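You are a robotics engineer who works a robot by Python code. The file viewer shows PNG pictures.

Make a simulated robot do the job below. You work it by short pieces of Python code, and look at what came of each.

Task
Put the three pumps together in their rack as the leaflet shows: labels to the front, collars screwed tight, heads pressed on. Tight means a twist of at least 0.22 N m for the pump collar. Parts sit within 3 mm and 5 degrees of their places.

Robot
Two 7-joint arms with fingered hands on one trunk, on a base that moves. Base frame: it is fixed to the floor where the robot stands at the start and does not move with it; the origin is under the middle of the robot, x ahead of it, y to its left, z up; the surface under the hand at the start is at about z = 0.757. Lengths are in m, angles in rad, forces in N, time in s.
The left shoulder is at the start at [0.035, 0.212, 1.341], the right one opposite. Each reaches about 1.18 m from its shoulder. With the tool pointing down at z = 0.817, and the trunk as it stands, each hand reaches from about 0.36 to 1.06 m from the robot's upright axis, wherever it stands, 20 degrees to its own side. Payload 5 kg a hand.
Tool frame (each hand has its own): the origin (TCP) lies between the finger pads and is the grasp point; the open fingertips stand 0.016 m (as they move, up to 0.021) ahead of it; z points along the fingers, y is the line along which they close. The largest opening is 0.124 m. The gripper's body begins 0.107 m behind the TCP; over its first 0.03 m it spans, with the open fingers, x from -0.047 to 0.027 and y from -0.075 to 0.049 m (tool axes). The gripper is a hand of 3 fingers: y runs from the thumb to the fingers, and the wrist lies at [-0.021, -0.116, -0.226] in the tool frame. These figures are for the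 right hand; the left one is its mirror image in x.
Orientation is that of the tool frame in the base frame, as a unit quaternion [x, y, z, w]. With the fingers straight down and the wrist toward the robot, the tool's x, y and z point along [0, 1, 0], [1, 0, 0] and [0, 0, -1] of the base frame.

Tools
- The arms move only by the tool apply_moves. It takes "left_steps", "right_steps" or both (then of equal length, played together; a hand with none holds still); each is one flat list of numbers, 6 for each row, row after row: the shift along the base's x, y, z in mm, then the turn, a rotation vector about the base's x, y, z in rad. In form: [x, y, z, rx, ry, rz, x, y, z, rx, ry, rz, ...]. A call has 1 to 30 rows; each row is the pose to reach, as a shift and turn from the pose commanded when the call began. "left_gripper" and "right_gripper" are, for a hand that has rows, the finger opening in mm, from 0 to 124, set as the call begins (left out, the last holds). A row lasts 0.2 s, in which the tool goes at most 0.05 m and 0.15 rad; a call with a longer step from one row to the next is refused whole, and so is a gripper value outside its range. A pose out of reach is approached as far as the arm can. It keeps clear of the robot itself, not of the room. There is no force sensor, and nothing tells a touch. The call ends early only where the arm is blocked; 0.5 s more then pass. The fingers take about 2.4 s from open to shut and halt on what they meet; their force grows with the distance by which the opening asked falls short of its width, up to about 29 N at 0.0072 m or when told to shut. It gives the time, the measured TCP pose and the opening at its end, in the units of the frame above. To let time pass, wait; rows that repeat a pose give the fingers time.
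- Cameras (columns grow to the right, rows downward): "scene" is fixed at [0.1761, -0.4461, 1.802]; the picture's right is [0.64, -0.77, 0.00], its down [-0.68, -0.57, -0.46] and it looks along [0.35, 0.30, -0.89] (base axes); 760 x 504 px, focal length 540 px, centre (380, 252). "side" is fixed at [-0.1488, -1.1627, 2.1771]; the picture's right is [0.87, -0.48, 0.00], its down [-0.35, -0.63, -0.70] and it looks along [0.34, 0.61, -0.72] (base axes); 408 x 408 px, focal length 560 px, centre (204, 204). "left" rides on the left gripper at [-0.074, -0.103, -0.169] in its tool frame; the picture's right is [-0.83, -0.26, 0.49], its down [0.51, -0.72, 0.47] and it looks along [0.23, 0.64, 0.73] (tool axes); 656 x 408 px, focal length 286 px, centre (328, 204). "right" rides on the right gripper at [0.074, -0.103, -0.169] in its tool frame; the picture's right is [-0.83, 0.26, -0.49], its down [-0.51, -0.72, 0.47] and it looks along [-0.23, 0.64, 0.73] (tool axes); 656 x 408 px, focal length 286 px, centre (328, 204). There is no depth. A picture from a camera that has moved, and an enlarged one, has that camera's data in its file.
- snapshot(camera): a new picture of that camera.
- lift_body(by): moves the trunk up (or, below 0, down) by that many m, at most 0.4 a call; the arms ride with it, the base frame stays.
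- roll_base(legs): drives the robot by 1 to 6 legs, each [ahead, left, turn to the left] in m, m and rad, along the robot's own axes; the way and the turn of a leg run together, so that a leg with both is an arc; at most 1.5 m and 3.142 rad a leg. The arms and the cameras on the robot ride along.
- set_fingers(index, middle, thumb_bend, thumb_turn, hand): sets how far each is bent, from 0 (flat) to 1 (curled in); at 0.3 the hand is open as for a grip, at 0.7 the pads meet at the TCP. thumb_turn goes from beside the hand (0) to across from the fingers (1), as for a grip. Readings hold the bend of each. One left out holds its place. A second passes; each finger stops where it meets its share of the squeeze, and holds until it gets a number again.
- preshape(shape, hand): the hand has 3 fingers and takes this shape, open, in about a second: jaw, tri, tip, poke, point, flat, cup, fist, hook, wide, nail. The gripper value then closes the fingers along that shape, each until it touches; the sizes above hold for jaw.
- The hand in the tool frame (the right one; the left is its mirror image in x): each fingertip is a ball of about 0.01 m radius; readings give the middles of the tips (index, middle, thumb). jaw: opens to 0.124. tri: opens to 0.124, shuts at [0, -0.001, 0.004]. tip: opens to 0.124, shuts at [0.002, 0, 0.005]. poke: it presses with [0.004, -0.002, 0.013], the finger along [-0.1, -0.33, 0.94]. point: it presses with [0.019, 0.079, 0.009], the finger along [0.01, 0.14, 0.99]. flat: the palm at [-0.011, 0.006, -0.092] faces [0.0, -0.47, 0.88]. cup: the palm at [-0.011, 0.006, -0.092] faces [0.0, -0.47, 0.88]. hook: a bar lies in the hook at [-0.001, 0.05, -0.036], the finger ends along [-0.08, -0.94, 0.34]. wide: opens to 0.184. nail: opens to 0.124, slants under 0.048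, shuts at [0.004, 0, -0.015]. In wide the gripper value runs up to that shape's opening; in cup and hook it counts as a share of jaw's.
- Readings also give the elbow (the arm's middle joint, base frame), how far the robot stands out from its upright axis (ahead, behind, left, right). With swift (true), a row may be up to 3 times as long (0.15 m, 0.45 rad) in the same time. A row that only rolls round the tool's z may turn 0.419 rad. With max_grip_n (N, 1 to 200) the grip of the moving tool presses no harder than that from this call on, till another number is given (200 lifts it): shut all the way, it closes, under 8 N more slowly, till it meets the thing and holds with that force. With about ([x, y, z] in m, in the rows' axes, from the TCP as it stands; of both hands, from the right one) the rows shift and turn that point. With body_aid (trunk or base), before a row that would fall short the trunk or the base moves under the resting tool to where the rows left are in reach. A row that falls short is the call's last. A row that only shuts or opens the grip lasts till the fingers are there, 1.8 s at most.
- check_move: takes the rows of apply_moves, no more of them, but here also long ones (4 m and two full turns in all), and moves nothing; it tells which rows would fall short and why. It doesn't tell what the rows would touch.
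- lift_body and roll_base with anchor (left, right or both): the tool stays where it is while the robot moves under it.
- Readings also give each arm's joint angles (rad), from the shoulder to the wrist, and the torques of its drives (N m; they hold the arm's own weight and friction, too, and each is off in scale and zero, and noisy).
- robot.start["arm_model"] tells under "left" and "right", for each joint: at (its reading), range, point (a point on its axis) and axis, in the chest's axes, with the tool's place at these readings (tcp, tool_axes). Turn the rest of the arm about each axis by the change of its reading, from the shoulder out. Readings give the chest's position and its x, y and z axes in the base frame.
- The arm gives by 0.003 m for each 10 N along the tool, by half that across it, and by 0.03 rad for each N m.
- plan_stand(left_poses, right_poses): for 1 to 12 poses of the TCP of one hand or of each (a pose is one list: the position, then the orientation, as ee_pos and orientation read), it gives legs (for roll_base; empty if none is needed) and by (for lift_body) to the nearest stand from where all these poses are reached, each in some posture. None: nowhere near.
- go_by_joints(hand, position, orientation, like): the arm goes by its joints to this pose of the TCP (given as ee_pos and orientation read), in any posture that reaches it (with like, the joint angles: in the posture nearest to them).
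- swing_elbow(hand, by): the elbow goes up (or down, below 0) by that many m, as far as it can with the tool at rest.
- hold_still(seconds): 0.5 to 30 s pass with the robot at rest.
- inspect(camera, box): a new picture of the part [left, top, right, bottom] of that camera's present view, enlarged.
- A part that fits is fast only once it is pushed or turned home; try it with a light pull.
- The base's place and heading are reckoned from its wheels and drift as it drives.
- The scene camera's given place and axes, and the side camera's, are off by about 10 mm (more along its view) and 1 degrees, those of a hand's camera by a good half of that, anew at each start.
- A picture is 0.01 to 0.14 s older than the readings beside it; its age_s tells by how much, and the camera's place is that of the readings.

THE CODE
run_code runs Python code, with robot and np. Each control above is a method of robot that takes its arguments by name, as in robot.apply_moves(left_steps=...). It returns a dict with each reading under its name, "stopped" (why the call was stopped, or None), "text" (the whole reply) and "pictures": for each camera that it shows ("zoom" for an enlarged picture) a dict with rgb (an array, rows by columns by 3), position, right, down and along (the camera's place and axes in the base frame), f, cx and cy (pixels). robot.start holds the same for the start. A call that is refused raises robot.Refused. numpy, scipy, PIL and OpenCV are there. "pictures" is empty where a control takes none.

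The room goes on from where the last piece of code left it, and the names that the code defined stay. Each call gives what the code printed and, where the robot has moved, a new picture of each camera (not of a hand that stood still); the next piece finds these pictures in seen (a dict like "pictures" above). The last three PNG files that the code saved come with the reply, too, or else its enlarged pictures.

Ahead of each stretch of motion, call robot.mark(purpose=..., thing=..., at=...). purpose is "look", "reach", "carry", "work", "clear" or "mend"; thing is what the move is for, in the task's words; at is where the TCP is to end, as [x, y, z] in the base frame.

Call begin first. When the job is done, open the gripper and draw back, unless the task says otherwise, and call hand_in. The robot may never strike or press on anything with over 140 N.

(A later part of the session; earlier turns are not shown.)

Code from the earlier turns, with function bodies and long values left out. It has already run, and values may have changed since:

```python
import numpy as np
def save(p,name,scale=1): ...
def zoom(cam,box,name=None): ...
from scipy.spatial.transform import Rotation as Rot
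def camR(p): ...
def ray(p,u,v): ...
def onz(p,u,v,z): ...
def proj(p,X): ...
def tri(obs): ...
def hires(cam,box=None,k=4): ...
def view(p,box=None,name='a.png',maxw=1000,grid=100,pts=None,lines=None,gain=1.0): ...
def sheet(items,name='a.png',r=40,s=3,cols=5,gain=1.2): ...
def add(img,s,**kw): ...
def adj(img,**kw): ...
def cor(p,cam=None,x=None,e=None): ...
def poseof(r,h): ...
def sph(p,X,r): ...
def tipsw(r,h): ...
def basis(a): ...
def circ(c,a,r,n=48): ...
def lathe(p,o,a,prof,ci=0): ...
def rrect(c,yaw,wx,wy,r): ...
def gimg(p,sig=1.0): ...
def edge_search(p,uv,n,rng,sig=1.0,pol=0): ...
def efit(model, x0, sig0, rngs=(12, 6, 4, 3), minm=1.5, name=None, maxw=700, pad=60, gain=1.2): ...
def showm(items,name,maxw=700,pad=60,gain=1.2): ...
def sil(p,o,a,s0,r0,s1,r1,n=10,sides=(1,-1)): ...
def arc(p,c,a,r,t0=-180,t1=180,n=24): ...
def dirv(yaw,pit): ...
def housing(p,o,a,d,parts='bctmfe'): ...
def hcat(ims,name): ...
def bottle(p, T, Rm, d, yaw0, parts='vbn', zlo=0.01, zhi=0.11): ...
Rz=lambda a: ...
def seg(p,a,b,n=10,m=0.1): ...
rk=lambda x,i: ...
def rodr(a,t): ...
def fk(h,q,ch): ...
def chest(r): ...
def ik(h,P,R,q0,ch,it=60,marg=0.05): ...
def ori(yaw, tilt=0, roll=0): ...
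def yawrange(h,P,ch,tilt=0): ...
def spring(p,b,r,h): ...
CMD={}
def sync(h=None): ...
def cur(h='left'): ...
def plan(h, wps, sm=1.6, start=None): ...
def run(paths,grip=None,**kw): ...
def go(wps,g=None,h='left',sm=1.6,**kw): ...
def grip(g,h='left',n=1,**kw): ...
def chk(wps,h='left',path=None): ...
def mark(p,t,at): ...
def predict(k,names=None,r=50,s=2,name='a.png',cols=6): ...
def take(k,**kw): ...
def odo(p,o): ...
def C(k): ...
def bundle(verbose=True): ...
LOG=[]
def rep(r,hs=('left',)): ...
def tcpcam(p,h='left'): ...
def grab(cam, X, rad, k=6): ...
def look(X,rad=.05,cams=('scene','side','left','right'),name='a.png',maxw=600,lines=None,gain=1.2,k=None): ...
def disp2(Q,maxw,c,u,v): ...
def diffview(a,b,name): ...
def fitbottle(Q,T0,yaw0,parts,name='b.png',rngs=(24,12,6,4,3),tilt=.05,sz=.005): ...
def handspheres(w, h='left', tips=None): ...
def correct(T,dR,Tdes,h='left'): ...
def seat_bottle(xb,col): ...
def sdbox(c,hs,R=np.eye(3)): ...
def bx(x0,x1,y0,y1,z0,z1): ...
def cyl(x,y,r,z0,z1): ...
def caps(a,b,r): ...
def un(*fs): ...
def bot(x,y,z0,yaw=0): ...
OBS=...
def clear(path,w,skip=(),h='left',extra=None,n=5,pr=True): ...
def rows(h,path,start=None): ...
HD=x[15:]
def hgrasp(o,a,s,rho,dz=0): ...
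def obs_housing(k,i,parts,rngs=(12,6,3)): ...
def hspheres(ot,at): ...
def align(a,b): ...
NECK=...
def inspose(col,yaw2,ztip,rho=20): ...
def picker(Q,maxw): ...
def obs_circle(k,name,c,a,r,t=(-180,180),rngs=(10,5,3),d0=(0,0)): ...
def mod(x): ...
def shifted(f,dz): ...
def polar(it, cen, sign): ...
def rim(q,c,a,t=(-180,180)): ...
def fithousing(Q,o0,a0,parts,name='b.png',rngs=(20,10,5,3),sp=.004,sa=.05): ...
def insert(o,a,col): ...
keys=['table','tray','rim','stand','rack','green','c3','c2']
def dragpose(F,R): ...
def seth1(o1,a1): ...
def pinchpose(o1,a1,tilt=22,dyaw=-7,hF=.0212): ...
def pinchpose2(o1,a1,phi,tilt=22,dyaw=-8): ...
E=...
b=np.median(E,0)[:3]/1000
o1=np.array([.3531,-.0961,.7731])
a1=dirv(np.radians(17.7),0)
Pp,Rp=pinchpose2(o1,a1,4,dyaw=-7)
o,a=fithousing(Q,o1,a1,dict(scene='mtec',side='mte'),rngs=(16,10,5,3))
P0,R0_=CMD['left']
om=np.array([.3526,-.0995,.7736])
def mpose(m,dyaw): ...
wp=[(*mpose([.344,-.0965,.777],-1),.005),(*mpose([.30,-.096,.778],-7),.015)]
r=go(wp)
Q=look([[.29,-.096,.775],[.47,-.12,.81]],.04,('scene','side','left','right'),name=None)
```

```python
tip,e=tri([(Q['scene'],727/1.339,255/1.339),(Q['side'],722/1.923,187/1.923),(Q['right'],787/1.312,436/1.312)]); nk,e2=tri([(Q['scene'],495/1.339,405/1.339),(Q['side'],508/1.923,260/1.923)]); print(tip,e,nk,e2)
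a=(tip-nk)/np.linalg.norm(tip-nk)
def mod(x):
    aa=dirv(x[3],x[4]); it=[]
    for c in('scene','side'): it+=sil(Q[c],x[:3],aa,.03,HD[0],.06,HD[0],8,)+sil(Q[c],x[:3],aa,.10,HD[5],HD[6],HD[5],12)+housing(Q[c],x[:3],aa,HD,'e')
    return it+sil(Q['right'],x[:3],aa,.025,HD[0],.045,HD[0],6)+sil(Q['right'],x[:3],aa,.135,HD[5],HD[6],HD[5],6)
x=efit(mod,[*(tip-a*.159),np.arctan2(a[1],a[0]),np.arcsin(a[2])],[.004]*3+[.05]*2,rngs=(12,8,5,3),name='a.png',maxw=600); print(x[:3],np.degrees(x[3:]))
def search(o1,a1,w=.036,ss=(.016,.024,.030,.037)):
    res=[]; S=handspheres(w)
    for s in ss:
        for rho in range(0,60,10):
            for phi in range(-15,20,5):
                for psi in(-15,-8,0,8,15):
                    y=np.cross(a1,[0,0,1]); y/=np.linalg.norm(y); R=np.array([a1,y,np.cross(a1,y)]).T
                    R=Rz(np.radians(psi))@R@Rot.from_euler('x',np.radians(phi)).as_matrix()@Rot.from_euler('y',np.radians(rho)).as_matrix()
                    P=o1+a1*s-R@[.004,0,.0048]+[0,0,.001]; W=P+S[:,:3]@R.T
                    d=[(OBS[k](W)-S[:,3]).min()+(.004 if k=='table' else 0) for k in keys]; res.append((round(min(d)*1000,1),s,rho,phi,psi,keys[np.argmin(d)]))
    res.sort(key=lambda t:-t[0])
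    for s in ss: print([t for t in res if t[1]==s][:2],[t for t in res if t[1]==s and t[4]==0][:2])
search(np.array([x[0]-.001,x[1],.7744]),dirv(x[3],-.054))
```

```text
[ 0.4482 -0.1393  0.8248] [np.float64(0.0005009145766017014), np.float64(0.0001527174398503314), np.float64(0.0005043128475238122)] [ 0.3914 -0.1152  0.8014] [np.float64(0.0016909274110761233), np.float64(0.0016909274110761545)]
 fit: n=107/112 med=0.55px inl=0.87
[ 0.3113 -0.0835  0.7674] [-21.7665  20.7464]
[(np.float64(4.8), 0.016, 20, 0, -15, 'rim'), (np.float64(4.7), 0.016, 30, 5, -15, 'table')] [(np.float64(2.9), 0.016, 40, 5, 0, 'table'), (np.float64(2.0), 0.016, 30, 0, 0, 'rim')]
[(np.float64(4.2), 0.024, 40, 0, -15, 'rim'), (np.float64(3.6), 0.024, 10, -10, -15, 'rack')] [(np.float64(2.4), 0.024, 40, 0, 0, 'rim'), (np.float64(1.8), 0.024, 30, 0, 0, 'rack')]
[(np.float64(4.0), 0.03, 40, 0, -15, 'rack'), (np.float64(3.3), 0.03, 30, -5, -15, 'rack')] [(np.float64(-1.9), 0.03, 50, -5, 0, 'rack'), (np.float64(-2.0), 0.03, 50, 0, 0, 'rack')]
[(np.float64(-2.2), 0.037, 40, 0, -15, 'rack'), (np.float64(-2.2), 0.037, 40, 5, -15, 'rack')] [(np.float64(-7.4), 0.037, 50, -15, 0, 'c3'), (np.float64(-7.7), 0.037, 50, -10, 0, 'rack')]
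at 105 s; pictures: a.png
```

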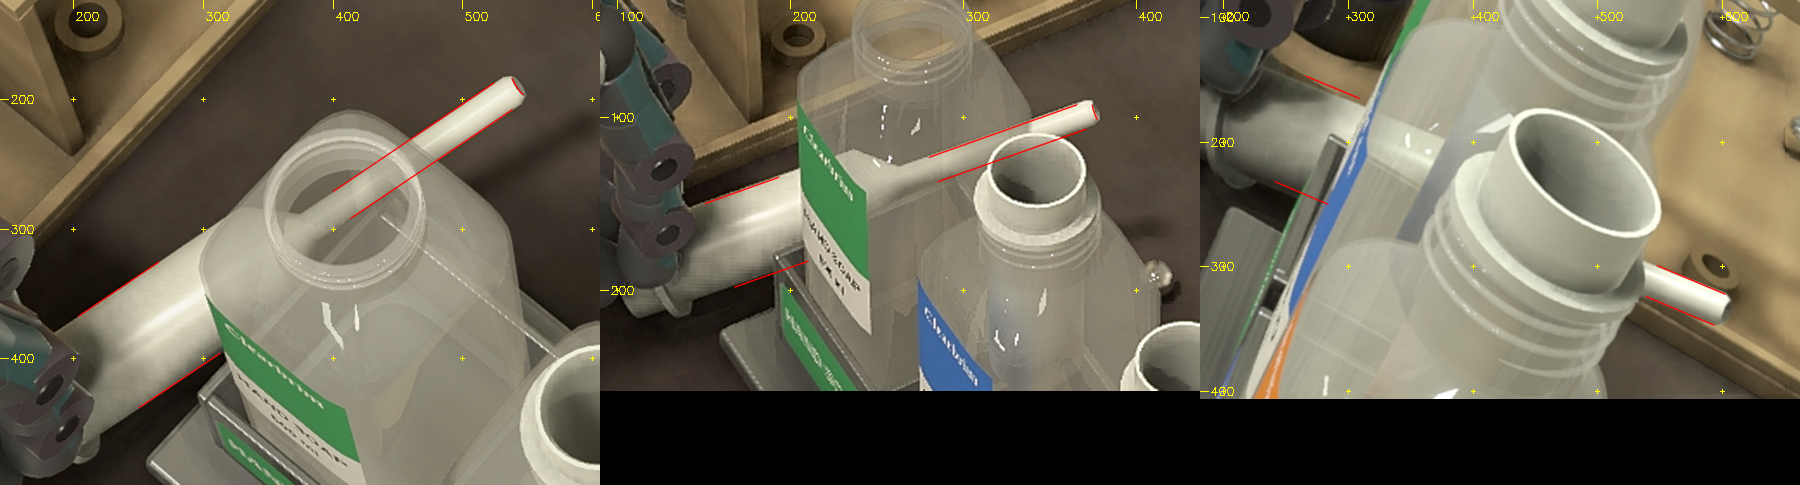

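```python
p0,Rn=CMD['left']
oe=np.array([.310,-.084,.7744]); ae=dirv(np.radians(-15),-.03)
tgt,Rg=hgrasp(oe,ae,.028,35)
wp=[(p0+[.003,0,.006],None,.002),(p0+[.003,0,.03],None,.012),(tgt-Rg[:,2]*.04+[0,0,.02],Rg)]
clear(plan('left',wp),.036,skip=('h1',),n=5); c=chk(wp+[(tgt,Rg)])
if 'every row' in c['text']:
    mark('reach','housing',tgt); r=go(wp,g=38)
    Q=look([[.29,-.09,.775],[.47,-.12,.78]],.045,('scene','side','left','right'),name=None)
    view(Q['scene'],None,'a.png',900,50);view(Q['side'],None,'b.png',900,50);view(Q['left'],None,'c.png',1000,50,gain=1.3)
```

```text
clear: green 5mm(row13,s21), table 17mm(row0,s26), rack 20mm(row2,s0), stand 26mm(row3,s21), rim 31mm(row0,s13)
23 rows: every row is in reach
left fingertips at the last pose, as now bent (base frame): [[0.325, -0.093, 0.767], [0.345, -0.097, 0.78], [0.335, -0.08, 0.773]]
left t=111.1 stopped None pos [ 0.3096 -0.0831  0.8292] err mm [-0.5  0.9  0.4] rot err [-0.0004 -0.0039  0.0024] w 0.0398 q [ 1.61  0.9  -2.14  2.21  0.24 -0.37  0.06]
at 111 s; pictures: scene, left, side, a.png, b.png, c.png
```

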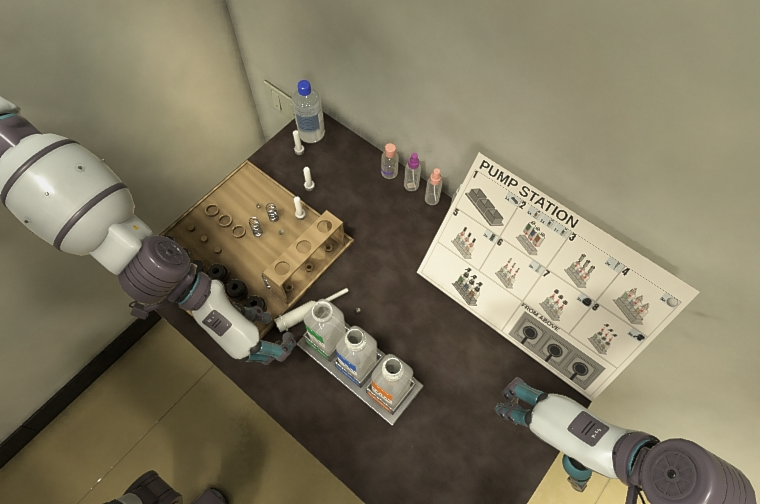

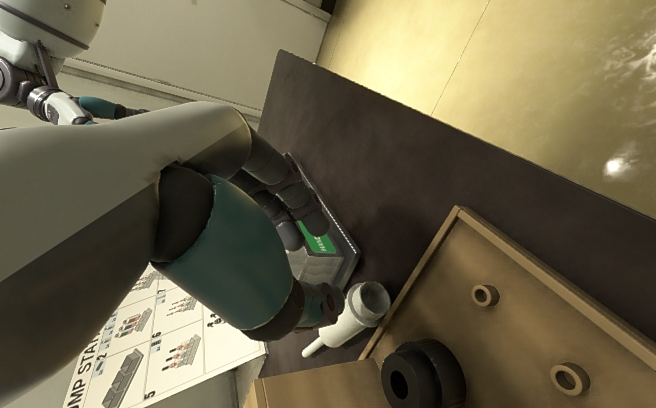

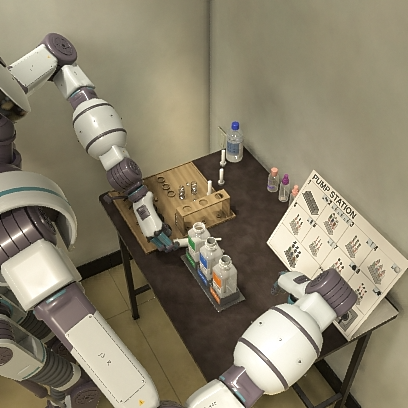

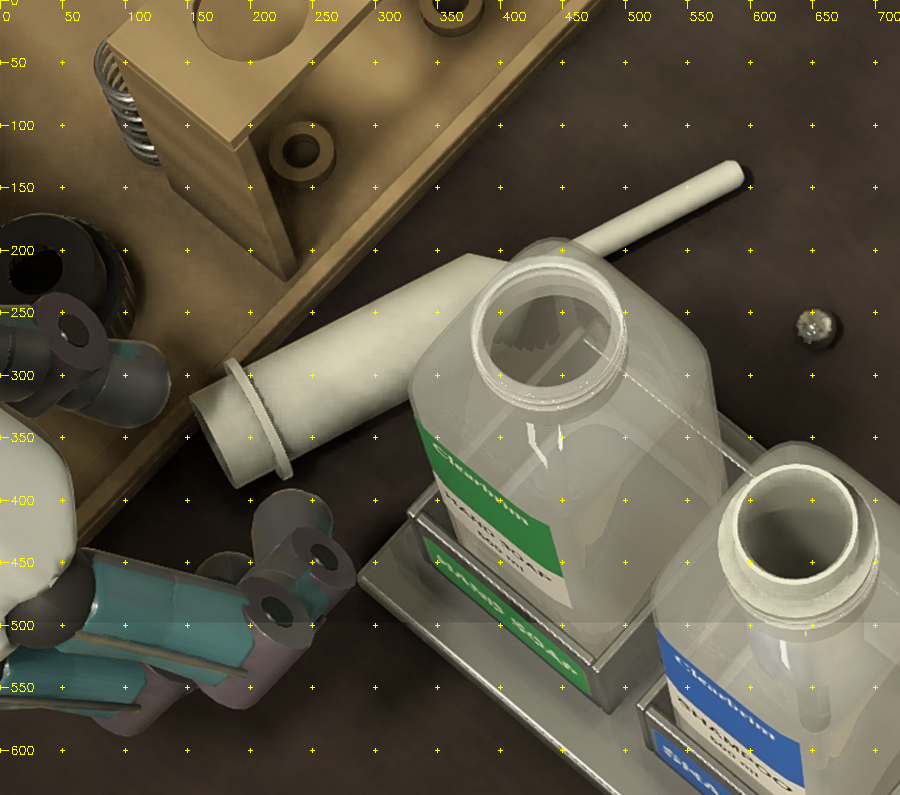

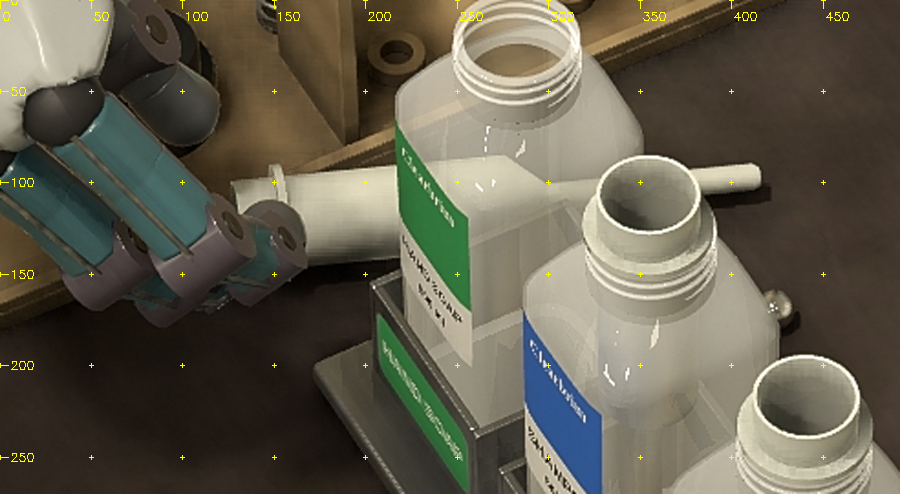

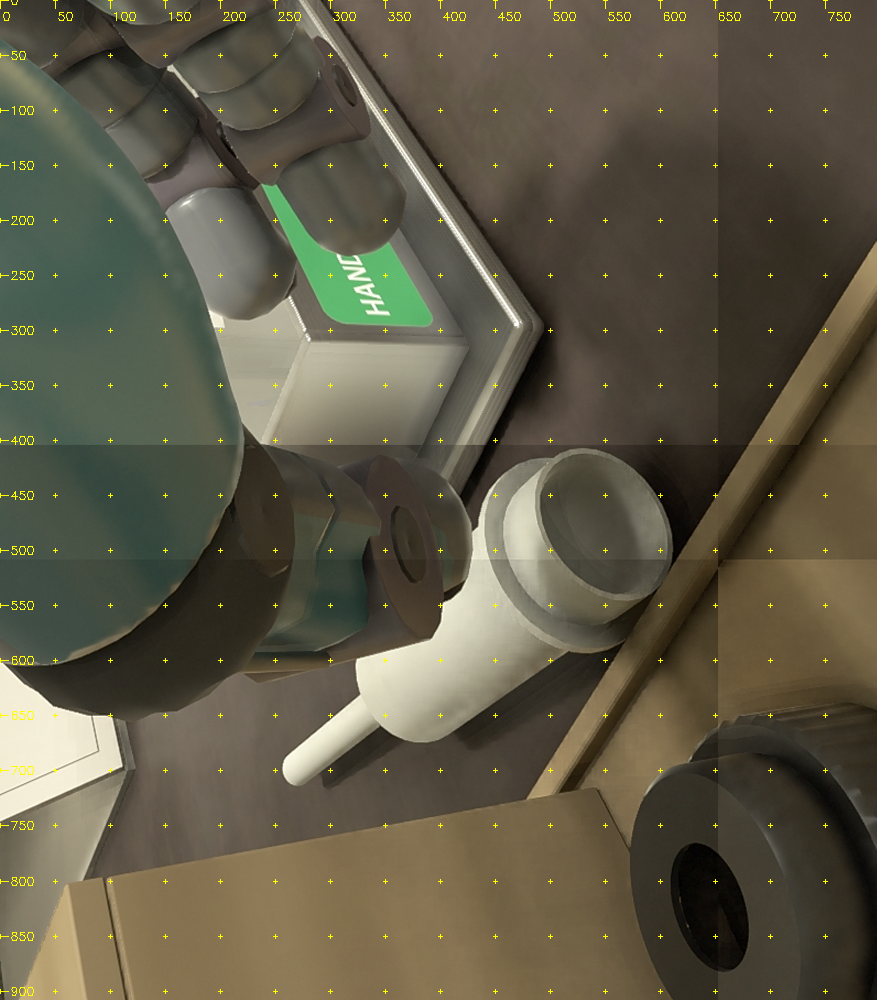

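```python
tip,e=tri([(Q['scene'],738/1.25,171/1.25),(Q['side'],759/1.83,176/1.83),(Q['left'],296/1.1,770/1.1)]); mo,e2=tri([(Q['scene'],212/1.25,443/1.25),(Q['left'],603/1.1,525/1.1)]); print(tip,e,mo,e2)
o,a=fithousing(Q,mo,tip-mo,dict(scene='bmtef',side='e',left='R'),rngs=(8,5,3))
o1,a1=o,a; seth1(o1,a1); print(np.degrees(np.arctan2(a[1],a[0])))
def search2(o1,a1,w,ss,rhos,phis,psis,dz=.001):
    res=[]; S=handspheres(w)
    for s in ss:
        for rho in rhos:
            for phi in phis:
                for psi in psis:
                    y=np.cross(a1,[0,0,1]); y/=np.linalg.norm(y); R=np.array([a1,y,np.cross(a1,y)]).T
                    R=Rz(np.radians(psi))@R@Rot.from_euler('x',np.radians(phi)).as_matrix()@Rot.from_euler('y',np.radians(rho)).as_matrix()
                    P=o1+a1*s-R@[.004,0,.0048]+[0,0,dz]; W=P+S[:,:3]@R.T
                    d=[(OBS[k](W)-S[:,3]).min()+(.003 if k=='table' else 0) for k in keys]; res.append((round(min(d)*1000,1),s,rho,phi,psi,keys[np.argmin(d)]))
    res.sort(key=lambda t:-t[0])
    for s in ss: print([t for t in res if t[1]==s][:2],[t for t in res if t[1]==s and t[4]==0][:2])
search2(o1,a1,.036,(.012,.02,.028,.037),range(-10,60,10),range(-30,15,5),(-15,0,15,30))
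```

```text
[ 0.479  -0.1168  0.7655] [np.float64(0.00010218378136136441), np.float64(0.00015680907960016323), np.float64(9.275464729003261e-05)] [ 0.3293 -0.0639  0.7748] [np.float64(0.0002647924321081962), np.float64(0.0002647924321081253)]
 fit: n=121/144 med=0.35px inl=0.98
housing mouth [ 0.3291 -0.0643  0.7748] axis [ 0.942  -0.3314 -0.0535] tip [ 0.4789 -0.117   0.7663]
-19.380479242301067
[(np.float64(1.5), 0.012, 10, 10, -15, 'rim'), (np.float64(1.1), 0.012, 10, 10, 0, 'c3')] [(np.float64(1.1), 0.012, 10, 10, 0, 'c3'), (np.float64(-1.4), 0.012, 10, 5, 0, 'c3')]
[(np.float64(0.4), 0.02, 10, 10, -15, 'stand'), (np.float64(0.3), 0.02, 20, 10, -15, 'rim')] [(np.float64(-1.0), 0.02, 30, 10, 0, 'c3'), (np.float64(-1.5), 0.02, 20, 10, 0, 'rack')]
[(np.float64(-2.0), 0.028, 40, 10, 0, 'rack'), (np.float64(-2.1), 0.028, 40, 10, -15, 'stand')] [(np.float64(-2.0), 0.028, 40, 10, 0, 'rack'), (np.float64(-4.0), 0.028, 40, 5, 0, 'rim')]
[(np.float64(-4.7), 0.037, 50, 10, 0, 'rack'), (np.float64(-5.1), 0.037, 50, 5, 0, 'rim')] [(np.float64(-4.7), 0.037, 50, 10, 0, 'rack'), (np.float64(-5.1), 0.037, 50, 5, 0, 'rim')]
at 111 s; pictures: b.png
```

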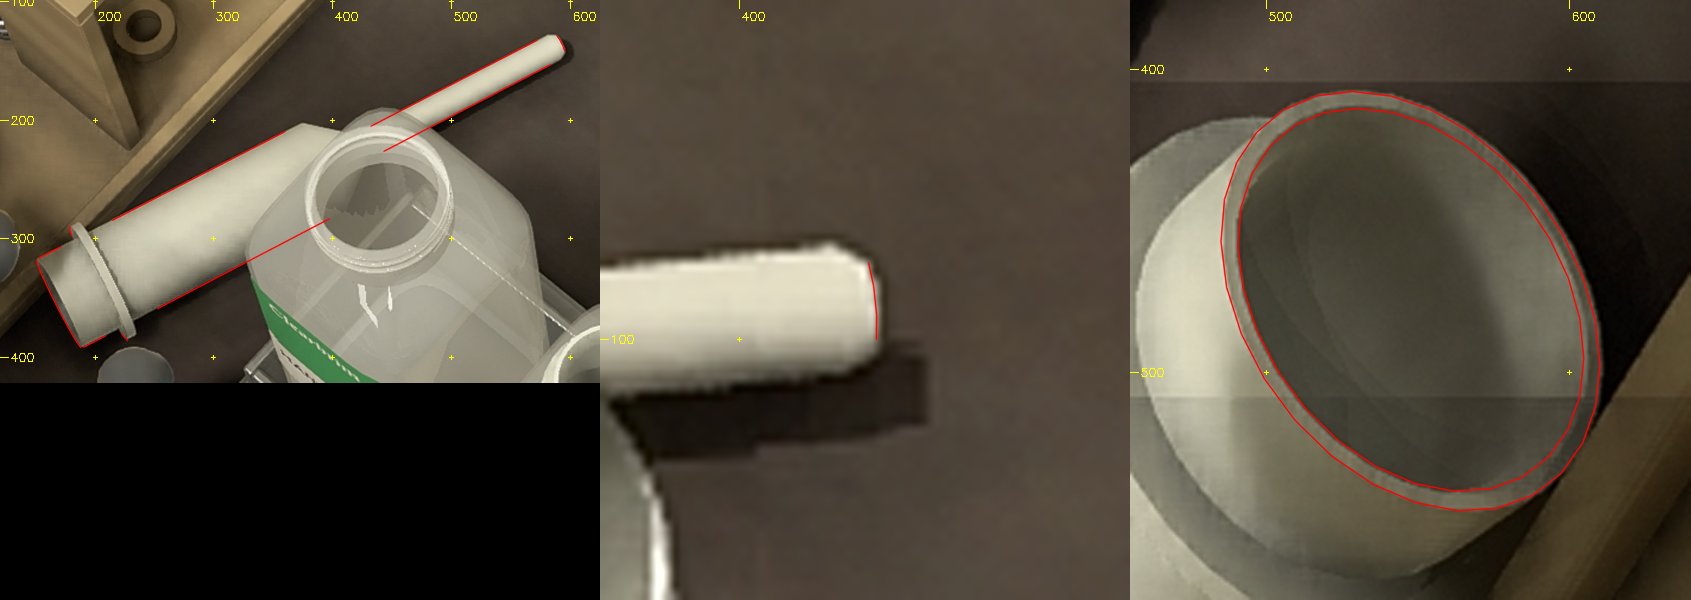

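```python
from scipy.optimize import minimize
def rbox(x,y,z0,z1,hw,r):
    def f(X):
        q=np.abs(X[...,:2]-[x,y])-(hw-r); d2=np.linalg.norm(np.maximum(q,0),axis=-1)+np.minimum(q.max(-1),0)-r
        q=np.stack([d2,np.abs(X[...,2]-(z0+z1)/2)-(z1-z0)/2],-1); return np.linalg.norm(np.maximum(q,0),axis=-1)+np.minimum(q.max(-1),0)
    return f
def bot2(n,top): return un(rbox(n[0],n[1],.767,.895,.029,.012),cyl(n[0],n[1],.026,.85,.902),cyl(n[0],n[1],.018,.85,top))
OBS['green']=bot2(NECK['green'],.9245); OBS['blue']=bot2(NECK['blue'],.939); OBS['orange']=bot2(NECK['orange'],.939)
for n,y in(('c1',.1070),('c2',.0522),('c3',-.0023)): OBS[n]=un(cyl(.3306,y,.0225,.75,.784),cyl(.3306,y,.0165,.75,.796))
def gpose(v,s):
    rho,phi,psi,dy,dz=v
    y=np.cross(a1,[0,0,1]); y/=np.linalg.norm(y); R=np.array([a1,y,np.cross(a1,y)]).T
    R=Rz(np.radians(psi))@R@Rot.from_euler('x',np.radians(phi)).as_matrix()@Rot.from_euler('y',np.radians(rho)).as_matrix()
    return o1+a1*s-R@[.004,-dy/1000,.0048-dz/1000],R
def gcost(v,s,w,det=False):
    P,R=gpose(v,s); S=handspheres(w); W=P+S[:,:3]@R.T
    d={k:(OBS[k](W)-S[:,3]).min()+(.001 if k=='table' else 0) for k in keys}; d['h1']=(OBS['h1'](W)-S[:,3]).min()+.002
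    if det: return {k:round(x*1000,1) for k,x in d.items()}
    pen=max(0,abs(v[2])-12)*.5+max(0,abs(v[4])-1.5)+max(0,v[0]-45)*.3+max(0,abs(v[3])-4)
    return -min(d.values())*1000+pen
for s in(.006,.015,.024,.033,.038):
    best=None
    for w in(.033,.036,.04):
        for v0 in([10,12,-5,0,0],[35,12,-8,1,0],[25,20,0,0,-1]):
            z=minimize(gcost,v0,args=(s,w),method='Nelder-Mead',options=dict(maxfev=250,initial_simplex=np.vstack([v0,v0+np.diag([10,5,6,1.5,1])])))
            if best is None or z.fun<best[0]: best=(z.fun,w,z.x)
    print(s,round(-best[0],1),best[1],best[2].round(1),gcost(best[2],s,best[1],True))
```

```text
0.006 4.9 0.04 [  8.   10.2 -11.6  -1.7  -1.5] {'table': np.float64(4.9), 'tray': np.float64(8.1), 'rim': np.float64(4.9), 'stand': np.float64(13.4), 'rack': np.float64(5.1), 'green': np.float64(24.1), 'c3': np.float64(5.3), 'c2': np.float64(54.2), 'h1': np.float64(4.9)}
0.015 3.7 0.04 [13.3  9.7 -4.7 -2.5 -1.5] {'table': np.float64(3.7), 'tray': np.float64(7.1), 'rim': np.float64(3.7), 'stand': np.float64(11.2), 'rack': np.float64(3.7), 'green': np.float64(13.9), 'c3': np.float64(7.3), 'c2': np.float64(53.5), 'h1': np.float64(3.7)}
0.024 1.4 0.04 [20.2 10.4 -8.  -1.9 -1.5] {'table': np.float64(1.4), 'tray': np.float64(6.4), 'rim': np.float64(1.7), 'stand': np.float64(3.0), 'rack': np.float64(1.4), 'green': np.float64(10.5), 'c3': np.float64(14.1), 'c2': np.float64(57.4), 'h1': np.float64(1.4)}
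0.033 -1.1 0.033 [ 29.8   9.6 -12.    4.   -1.5] {'table': np.float64(-1.1), 'tray': np.float64(3.7), 'rim': np.float64(-1.1), 'stand': np.float64(-1.0), 'rack': np.float64(-1.1), 'green': np.float64(8.1), 'c3': np.float64(19.1), 'c2': np.float64(63.1), 'h1': np.float64(1.0)}
0.038 -2.6 0.033 [43.5  7.2 -9.5  4.  -1.5] {'table': np.float64(-2.6), 'tray': np.float64(1.7), 'rim': np.float64(-2.6), 'stand': np.float64(-2.6), 'rack': np.float64(-2.6), 'green': np.float64(6.2), 'c3': np.float64(10.0), 'c2': np.float64(50.9), 'h1': np.float64(1.0)}
at 111 s; pictures: none, as the robot has not moved
```

```python
v=[13.3,9.7,-4.7,-2.4,-1.5]; tgt,Rg=gpose(v,.016); print(tgt,gcost(v,.016,.04,True))
wp=[(tgt-Rg[:,2]*.035,Rg,.02,.1),(tgt-Rg[:,2]*.008,Rg,.012),(tgt,Rg,.004)]
clear(plan('left',wp),.04,n=7); c=chk(wp+[(tgt+[-.09,-.04,.003],Rz(.4)@Rg)])
if 'every row' in c['text']:
    mark('reach','housing',tgt); r=go(wp)
    r=grip(0,max_grip_n=10); print(r['left_fingertips'])
    Q=look([[.31,-.07,.775],[.48,-.10,.78]],.045,('scene','side','left','right'),name=None)
    view(Q['scene'],None,'a.png',900,50);view(Q['side'],None,'b.png',900,50);view(Q['left'],None,'c.png',900,50,gain=1.3)
```

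```text
[ 0.3402 -0.0661  0.7798] {'table': np.float64(3.7), 'tray': np.float64(7.0), 'rim': np.float64(3.5), 'stand': np.float64(10.3), 'rack': np.float64(3.4), 'green': np.float64(12.9), 'c3': np.float64(8.1), 'c2': np.float64(54.0), 'h1': np.float64(3.4)}
clear: h1 1mm(row10,s0), table 3mm(row10,s0), rack 3mm(row10,s15), rim 3mm(row10,s26), tray 7mm(row10,s26), c3 8mm(row10,s27), stand 10mm(row10,s30)
14 rows: every row is in reach
left fingertips at the last pose, as now bent (base frame): [[0.241, -0.134, 0.771], [0.265, -0.135, 0.775], [0.252, -0.076, 0.785]]
left t=113.8 stopped None pos [ 0.3401 -0.0662  0.7798] err mm [-0.1 -0.1 -0. ] rot err [-0.0004  0.0008 -0.0005] w 0.0398 q [ 1.89  0.56 -2.42  1.94  1.59 -0.32 -0.87]
left t=114.8 stopped None pos [ 0.3402 -0.0663  0.7797] err mm [ 0.  -0.2 -0.1] rot err [-0.001  -0.0013  0.0013] w 0.029 q [ 1.89  0.56 -2.42  1.94  1.58 -0.32 -0.87]
[[-0.009, 0.0231, 0.0049], [0.0151, 0.0221, 0.0055], [0.0005, -0.025, 0.0032]]
at 115 s; pictures: scene, left, side, a.png, b.png, c.png
```

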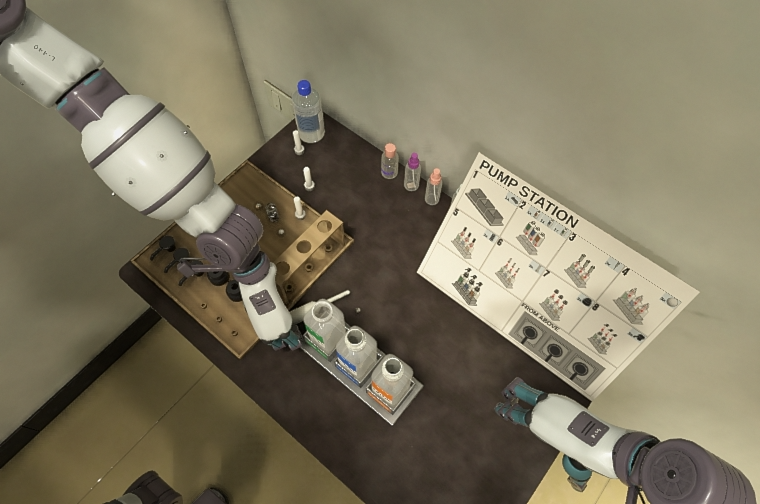

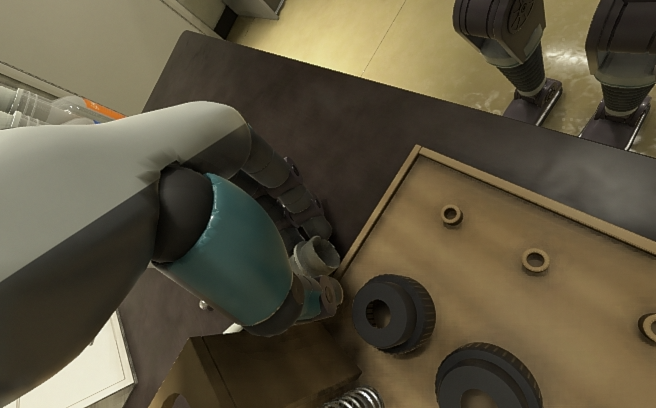

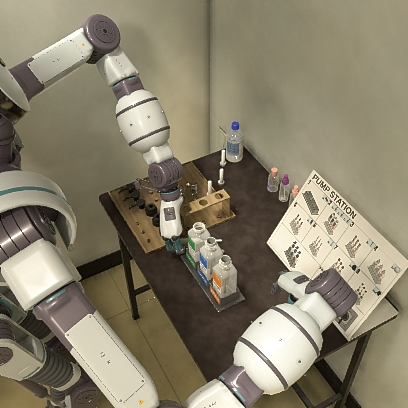

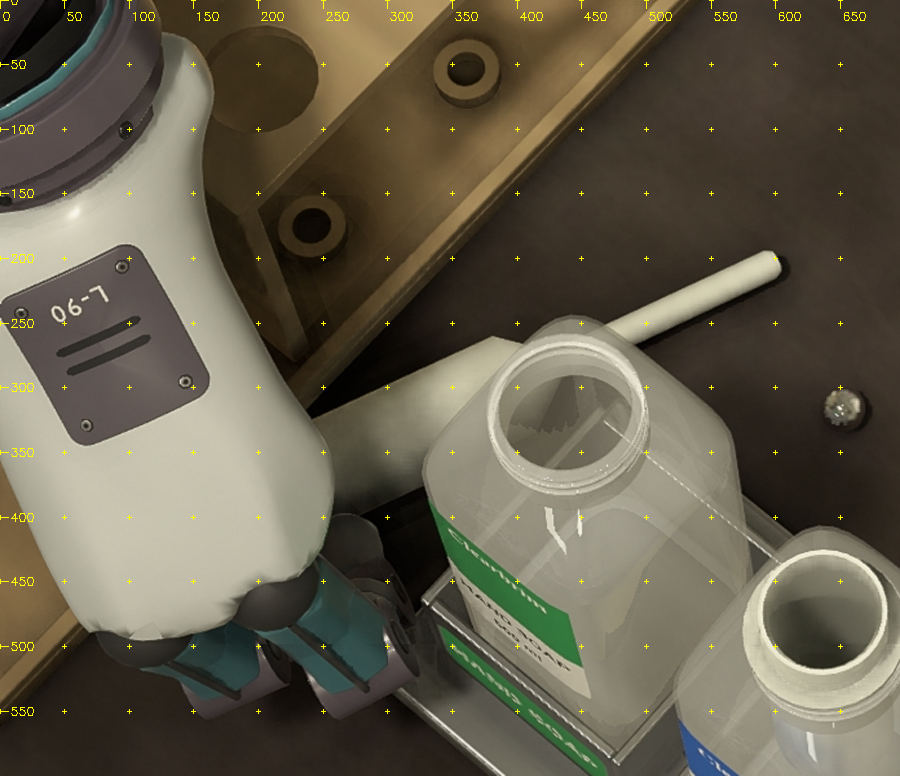

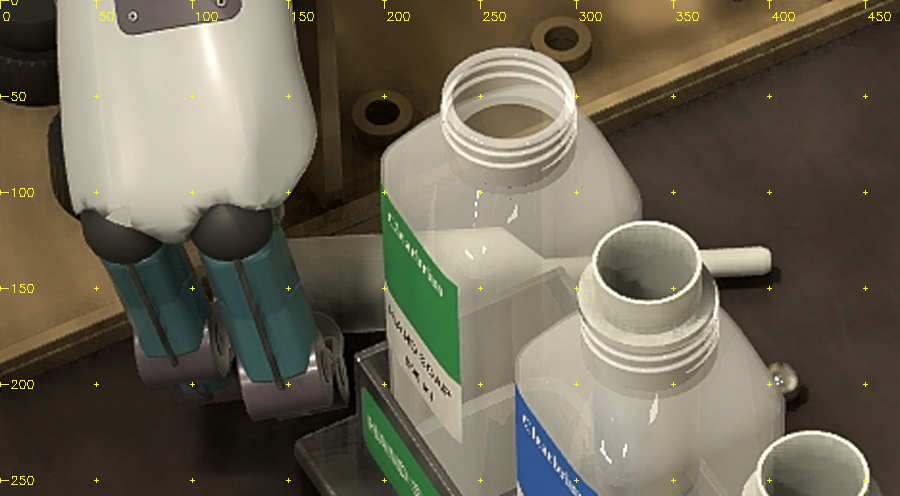

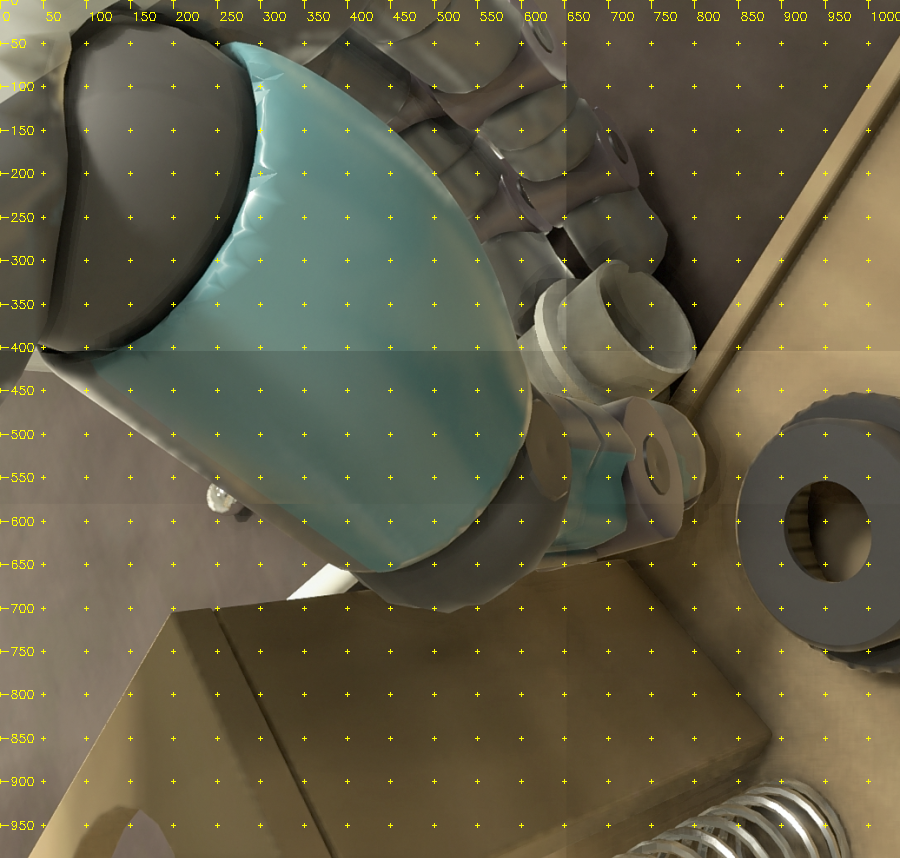

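```python
o,a=fithousing(Q,o1+[0,-.002,0],dirv(np.radians(-21),-.054),dict(scene='te',side='e',left='R'),rngs=(14,8,5,3))
P0,R0_=CMD['left']; ot=R0_.T@(o-P0); at=R0_.T@a; om=o; h0=np.degrees(np.arctan2(a[1],a[0])); print(ot,at,h0)
wp=[(*mpose([om[0]-.008,om[1]-.002,.781],1),.005),(*mpose([.295,-.074,.783],-12-h0),.015),(*mpose([.26,-.088,.784],-3-h0),.02),(*mpose([.232,-.105,.784],4-h0),.02)]
clear(plan('left',wp),.029,skip=('h1',),extra=hspheres(ot,at),n=6); c=chk(wp)
if 'every row' in c['text']:
    mark('carry','housing',wp[-1][0]); r=go(wp,max_grip_n=14); print(r['left_fingertips'])
    P,R=CMD['left']; Q=look([P+R@ot,P+R@(ot+at*.16)],.035,lines=lambda q:[proj(q,it[1]) for it in housing(q,P+R@ot,R@at,HD)])
```

```text
fit: n=76/92 med=0.26px inl=0.93
housing mouth [ 0.3299 -0.0638  0.7756] axis [ 0.9286 -0.3656 -0.0631] tip [ 0.4776 -0.122   0.7656]
[-0.0108  0.0028  0.0019] [ 0.9682 -0.0428  0.2464] -21.492349248127514
clear: table -1mm(row0,s66), rim 2mm(row0,s26), tray 5mm(row0,s59), rack 5mm(row0,s18), c3 10mm(row0,s28), stand 14mm(row0,s30)
9 rows: every row is in reach
left fingertips at the last pose, as now bent (base frame): [[0.235, -0.124, 0.778], [0.258, -0.124, 0.782], [0.242, -0.078, 0.789]]
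left t=117.1 stopped None pos [ 0.2417 -0.1027  0.7889] err mm [-0.5 -0.   0.7] rot err [0.0004 0.0057 0.0001] w 0.0233 q [ 1.48  0.75 -1.99  2.21  0.68 -0.78  0.14]
[[-0.0091, 0.0187, 0.0058], [0.0156, 0.021, 0.0048], [0.0, -0.0234, 0.0034]]
at 117 s; pictures: scene, left, side, b.png, a.png
```

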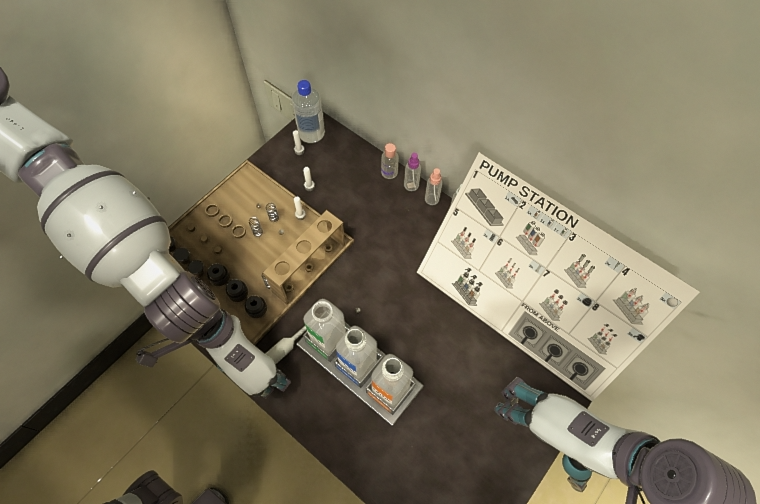

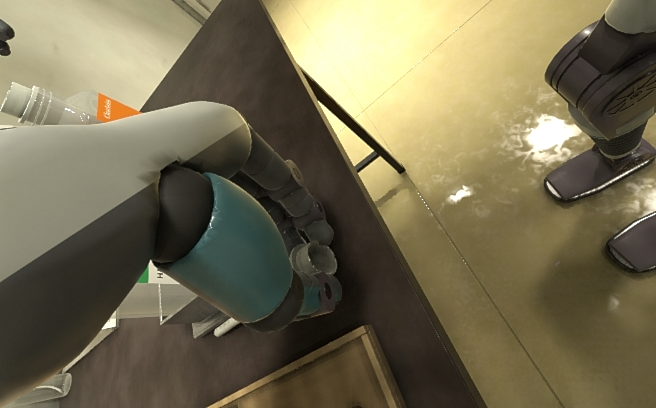

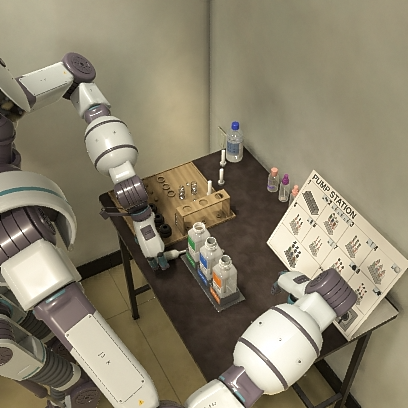

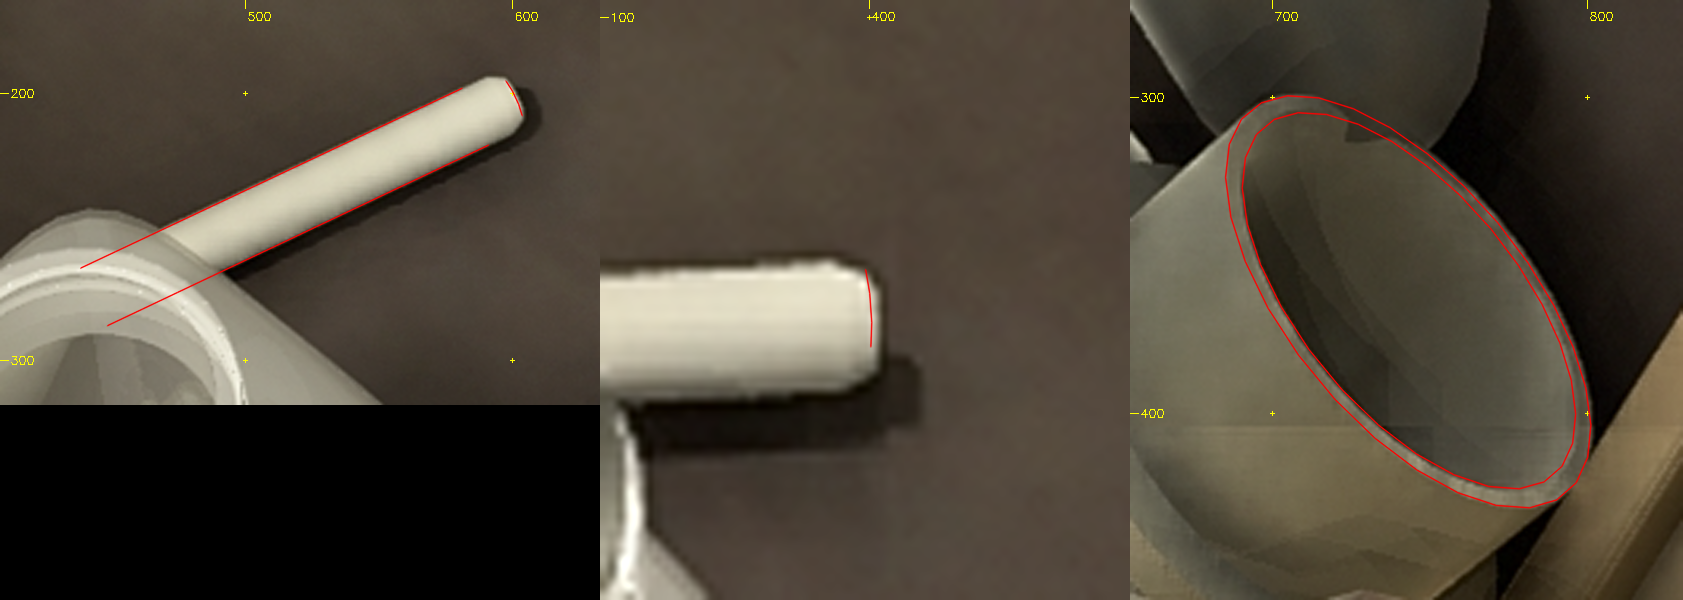

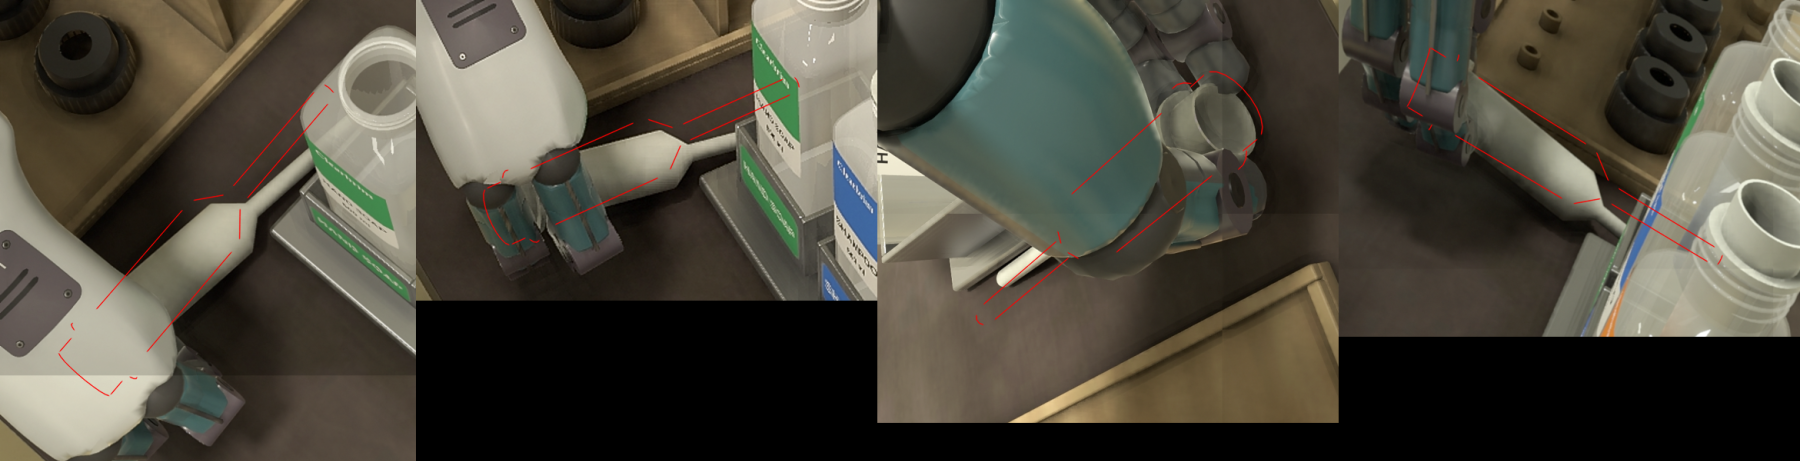

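```python
pk=picker(Q,600)
nk,e=tri([pk('scene',250,209),pk('side',690,154),pk('right',1600,214)]); print(nk,e)
mo0=P+R@(ot+at*.004); a=(nk-mo0)/np.linalg.norm(nk-mo0)
o,a=fithousing(Q,nk-a*.0944,a,dict(scene='Lc',side='Lc',right='Lc'),rngs=(10,5,3),name=None)
P0,R0_=CMD['left']; om=o; h0=np.degrees(np.arctan2(a[1],a[0])); print(h0)
wp=[(*mpose([om[0]-.008,om[1]-.006,.7752],6-h0),.005,.05)]
clear(plan('left',wp),.029,skip=('h1',),n=4)
r=go(wp)
mark('clear','housing',CMD['left'][0]); r=grip(44)
Q=look([[.21,-.11,.775],[.39,-.095,.775]],.035,name=None)
o,a=fithousing(Q,[om[0]-.008,om[1]-.006,.7748],dirv(np.radians(6),-.054),dict(scene='Lct',side='Lc',right='Lc',left='R'),rngs=(20,12,6,3))
print(np.degrees(np.arctan2(a[1],a[0])))
```

```text
[ 0.3288 -0.1039  0.7689] [np.float64(0.0005821396126995646), np.float64(0.0004923233833046598), np.float64(0.001040471757750402)]
 fit: n=65/66 med=0.68px inl=0.78
housing mouth [ 0.2354 -0.0988  0.7804] axis [ 0.9926 -0.0648 -0.103 ] tip [ 0.3933 -0.1092  0.764 ]
-3.7367814583222234
clear: table 7mm(row4,s0), rim 24mm(row0,s26), tray 27mm(row0,s26), rack 61mm(row0,s13)
left t=118.5 stopped None pos [ 0.2332 -0.1075  0.7831] err mm [-1.6 -0.   0.1] rot err [-0.0035 -0.0036 -0.0015] w 0.0233 q [ 1.38  0.75 -1.92  2.23  0.53 -0.89  0.34]
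left t=119.9 stopped None pos [ 0.2331 -0.1075  0.7832] err mm [-1.7 -0.   0.2] rot err [ 0.002   0.0028 -0.0004] w 0.0423 q [ 1.38  0.75 -1.92  2.23  0.55 -0.89  0.34]
 fit: n=109/150 med=0.62px inl=0.80
housing mouth [ 0.2269 -0.115   0.7725] axis [ 0.9888  0.14   -0.051 ] tip [ 0.3842 -0.0927  0.7644]
8.056988661793252
at 120 s; pictures: scene, left, side, b.png
```

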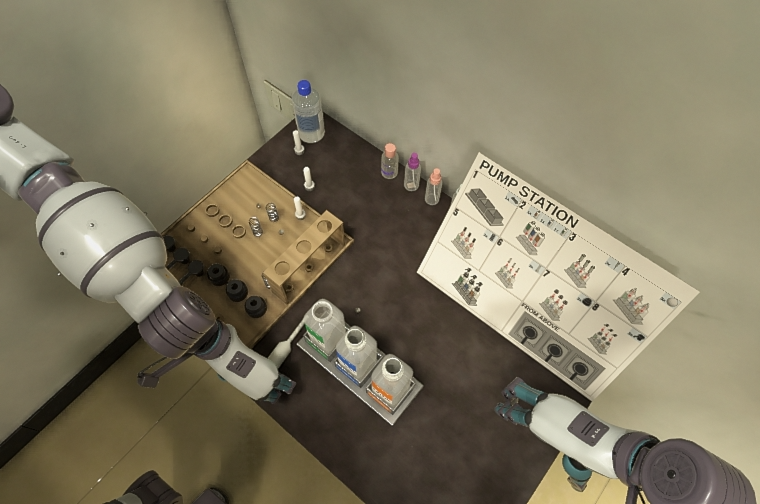

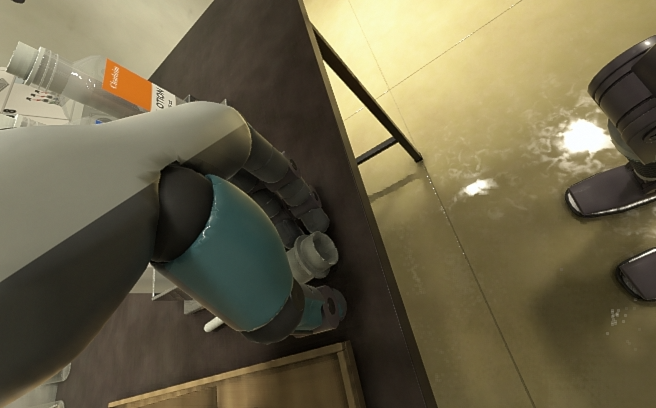

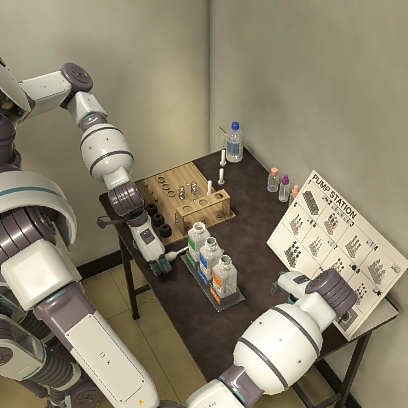

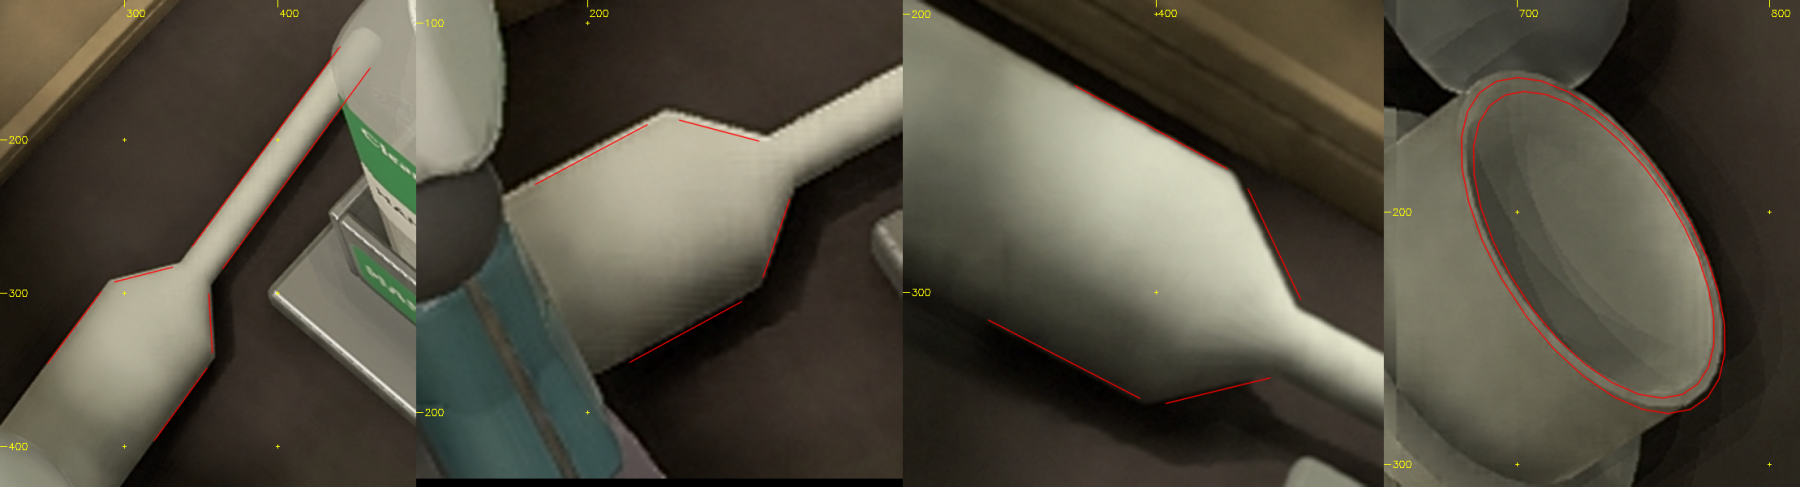

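```python
o1=np.array([o[0]-.0005,o[1]-.0003,.7744]); a1=dirv(np.arctan2(a[1],a[0]),-.054); seth1(o1,a1)
tgt,Rg=hgrasp(o1,a1,.037,20,.0006); tgt=tgt+Rg@[0,.001,0]
p0,Rn=CMD['left']
wp=[(p0+[0,-.006,.010],None,.008),(tgt+[-.004,0,.012],Rg,.015,.08),(tgt,Rg,.006)]
clear(plan('left',wp),.046,n=5)
mark('reach','housing',tgt); r=go(wp,g=47)
Q=look([[.21,-.11,.775],[.39,-.095,.775]],.035,name=None)
o,a=fithousing(Q,o1,a1,dict(scene='ct',side='c',right='c',left='R'),rngs=(12,6,3))
for X in tipsw(r,'left'):
    d=X-o; s=d@a; print(round(s,4),d-a*s,np.linalg.norm(d-a*s))
```

```text
clear: h1 1mm(row0,s0), table 4mm(row7,s0), rim 17mm(row7,s28), tray 19mm(row7,s27), rack 40mm(row7,s13)
left t=121.8 stopped None pos [ 0.2566 -0.1118  0.7761] err mm [-1.4  0.  -0.3] rot err [ 0.0015  0.0034 -0.0028] w 0.0459 q [ 1.3   0.83 -1.89  2.21  0.31 -0.7   0.33]
 fit: n=98/114 med=0.71px inl=0.81
housing mouth [ 0.2267 -0.1169  0.7743] axis [ 0.9863  0.1528 -0.0615] tip [ 0.3836 -0.0926  0.7645]
0.0233 [ 0.0047 -0.0321 -0.0044] 0.0327171581783245
0.0461 [ 0.0052 -0.0319  0.0044] 0.03258905426911881
0.0324 [-0.0052  0.0334 -0.0001] 0.03384060246385693
at 122 s; pictures: scene, left, side, b.png
```

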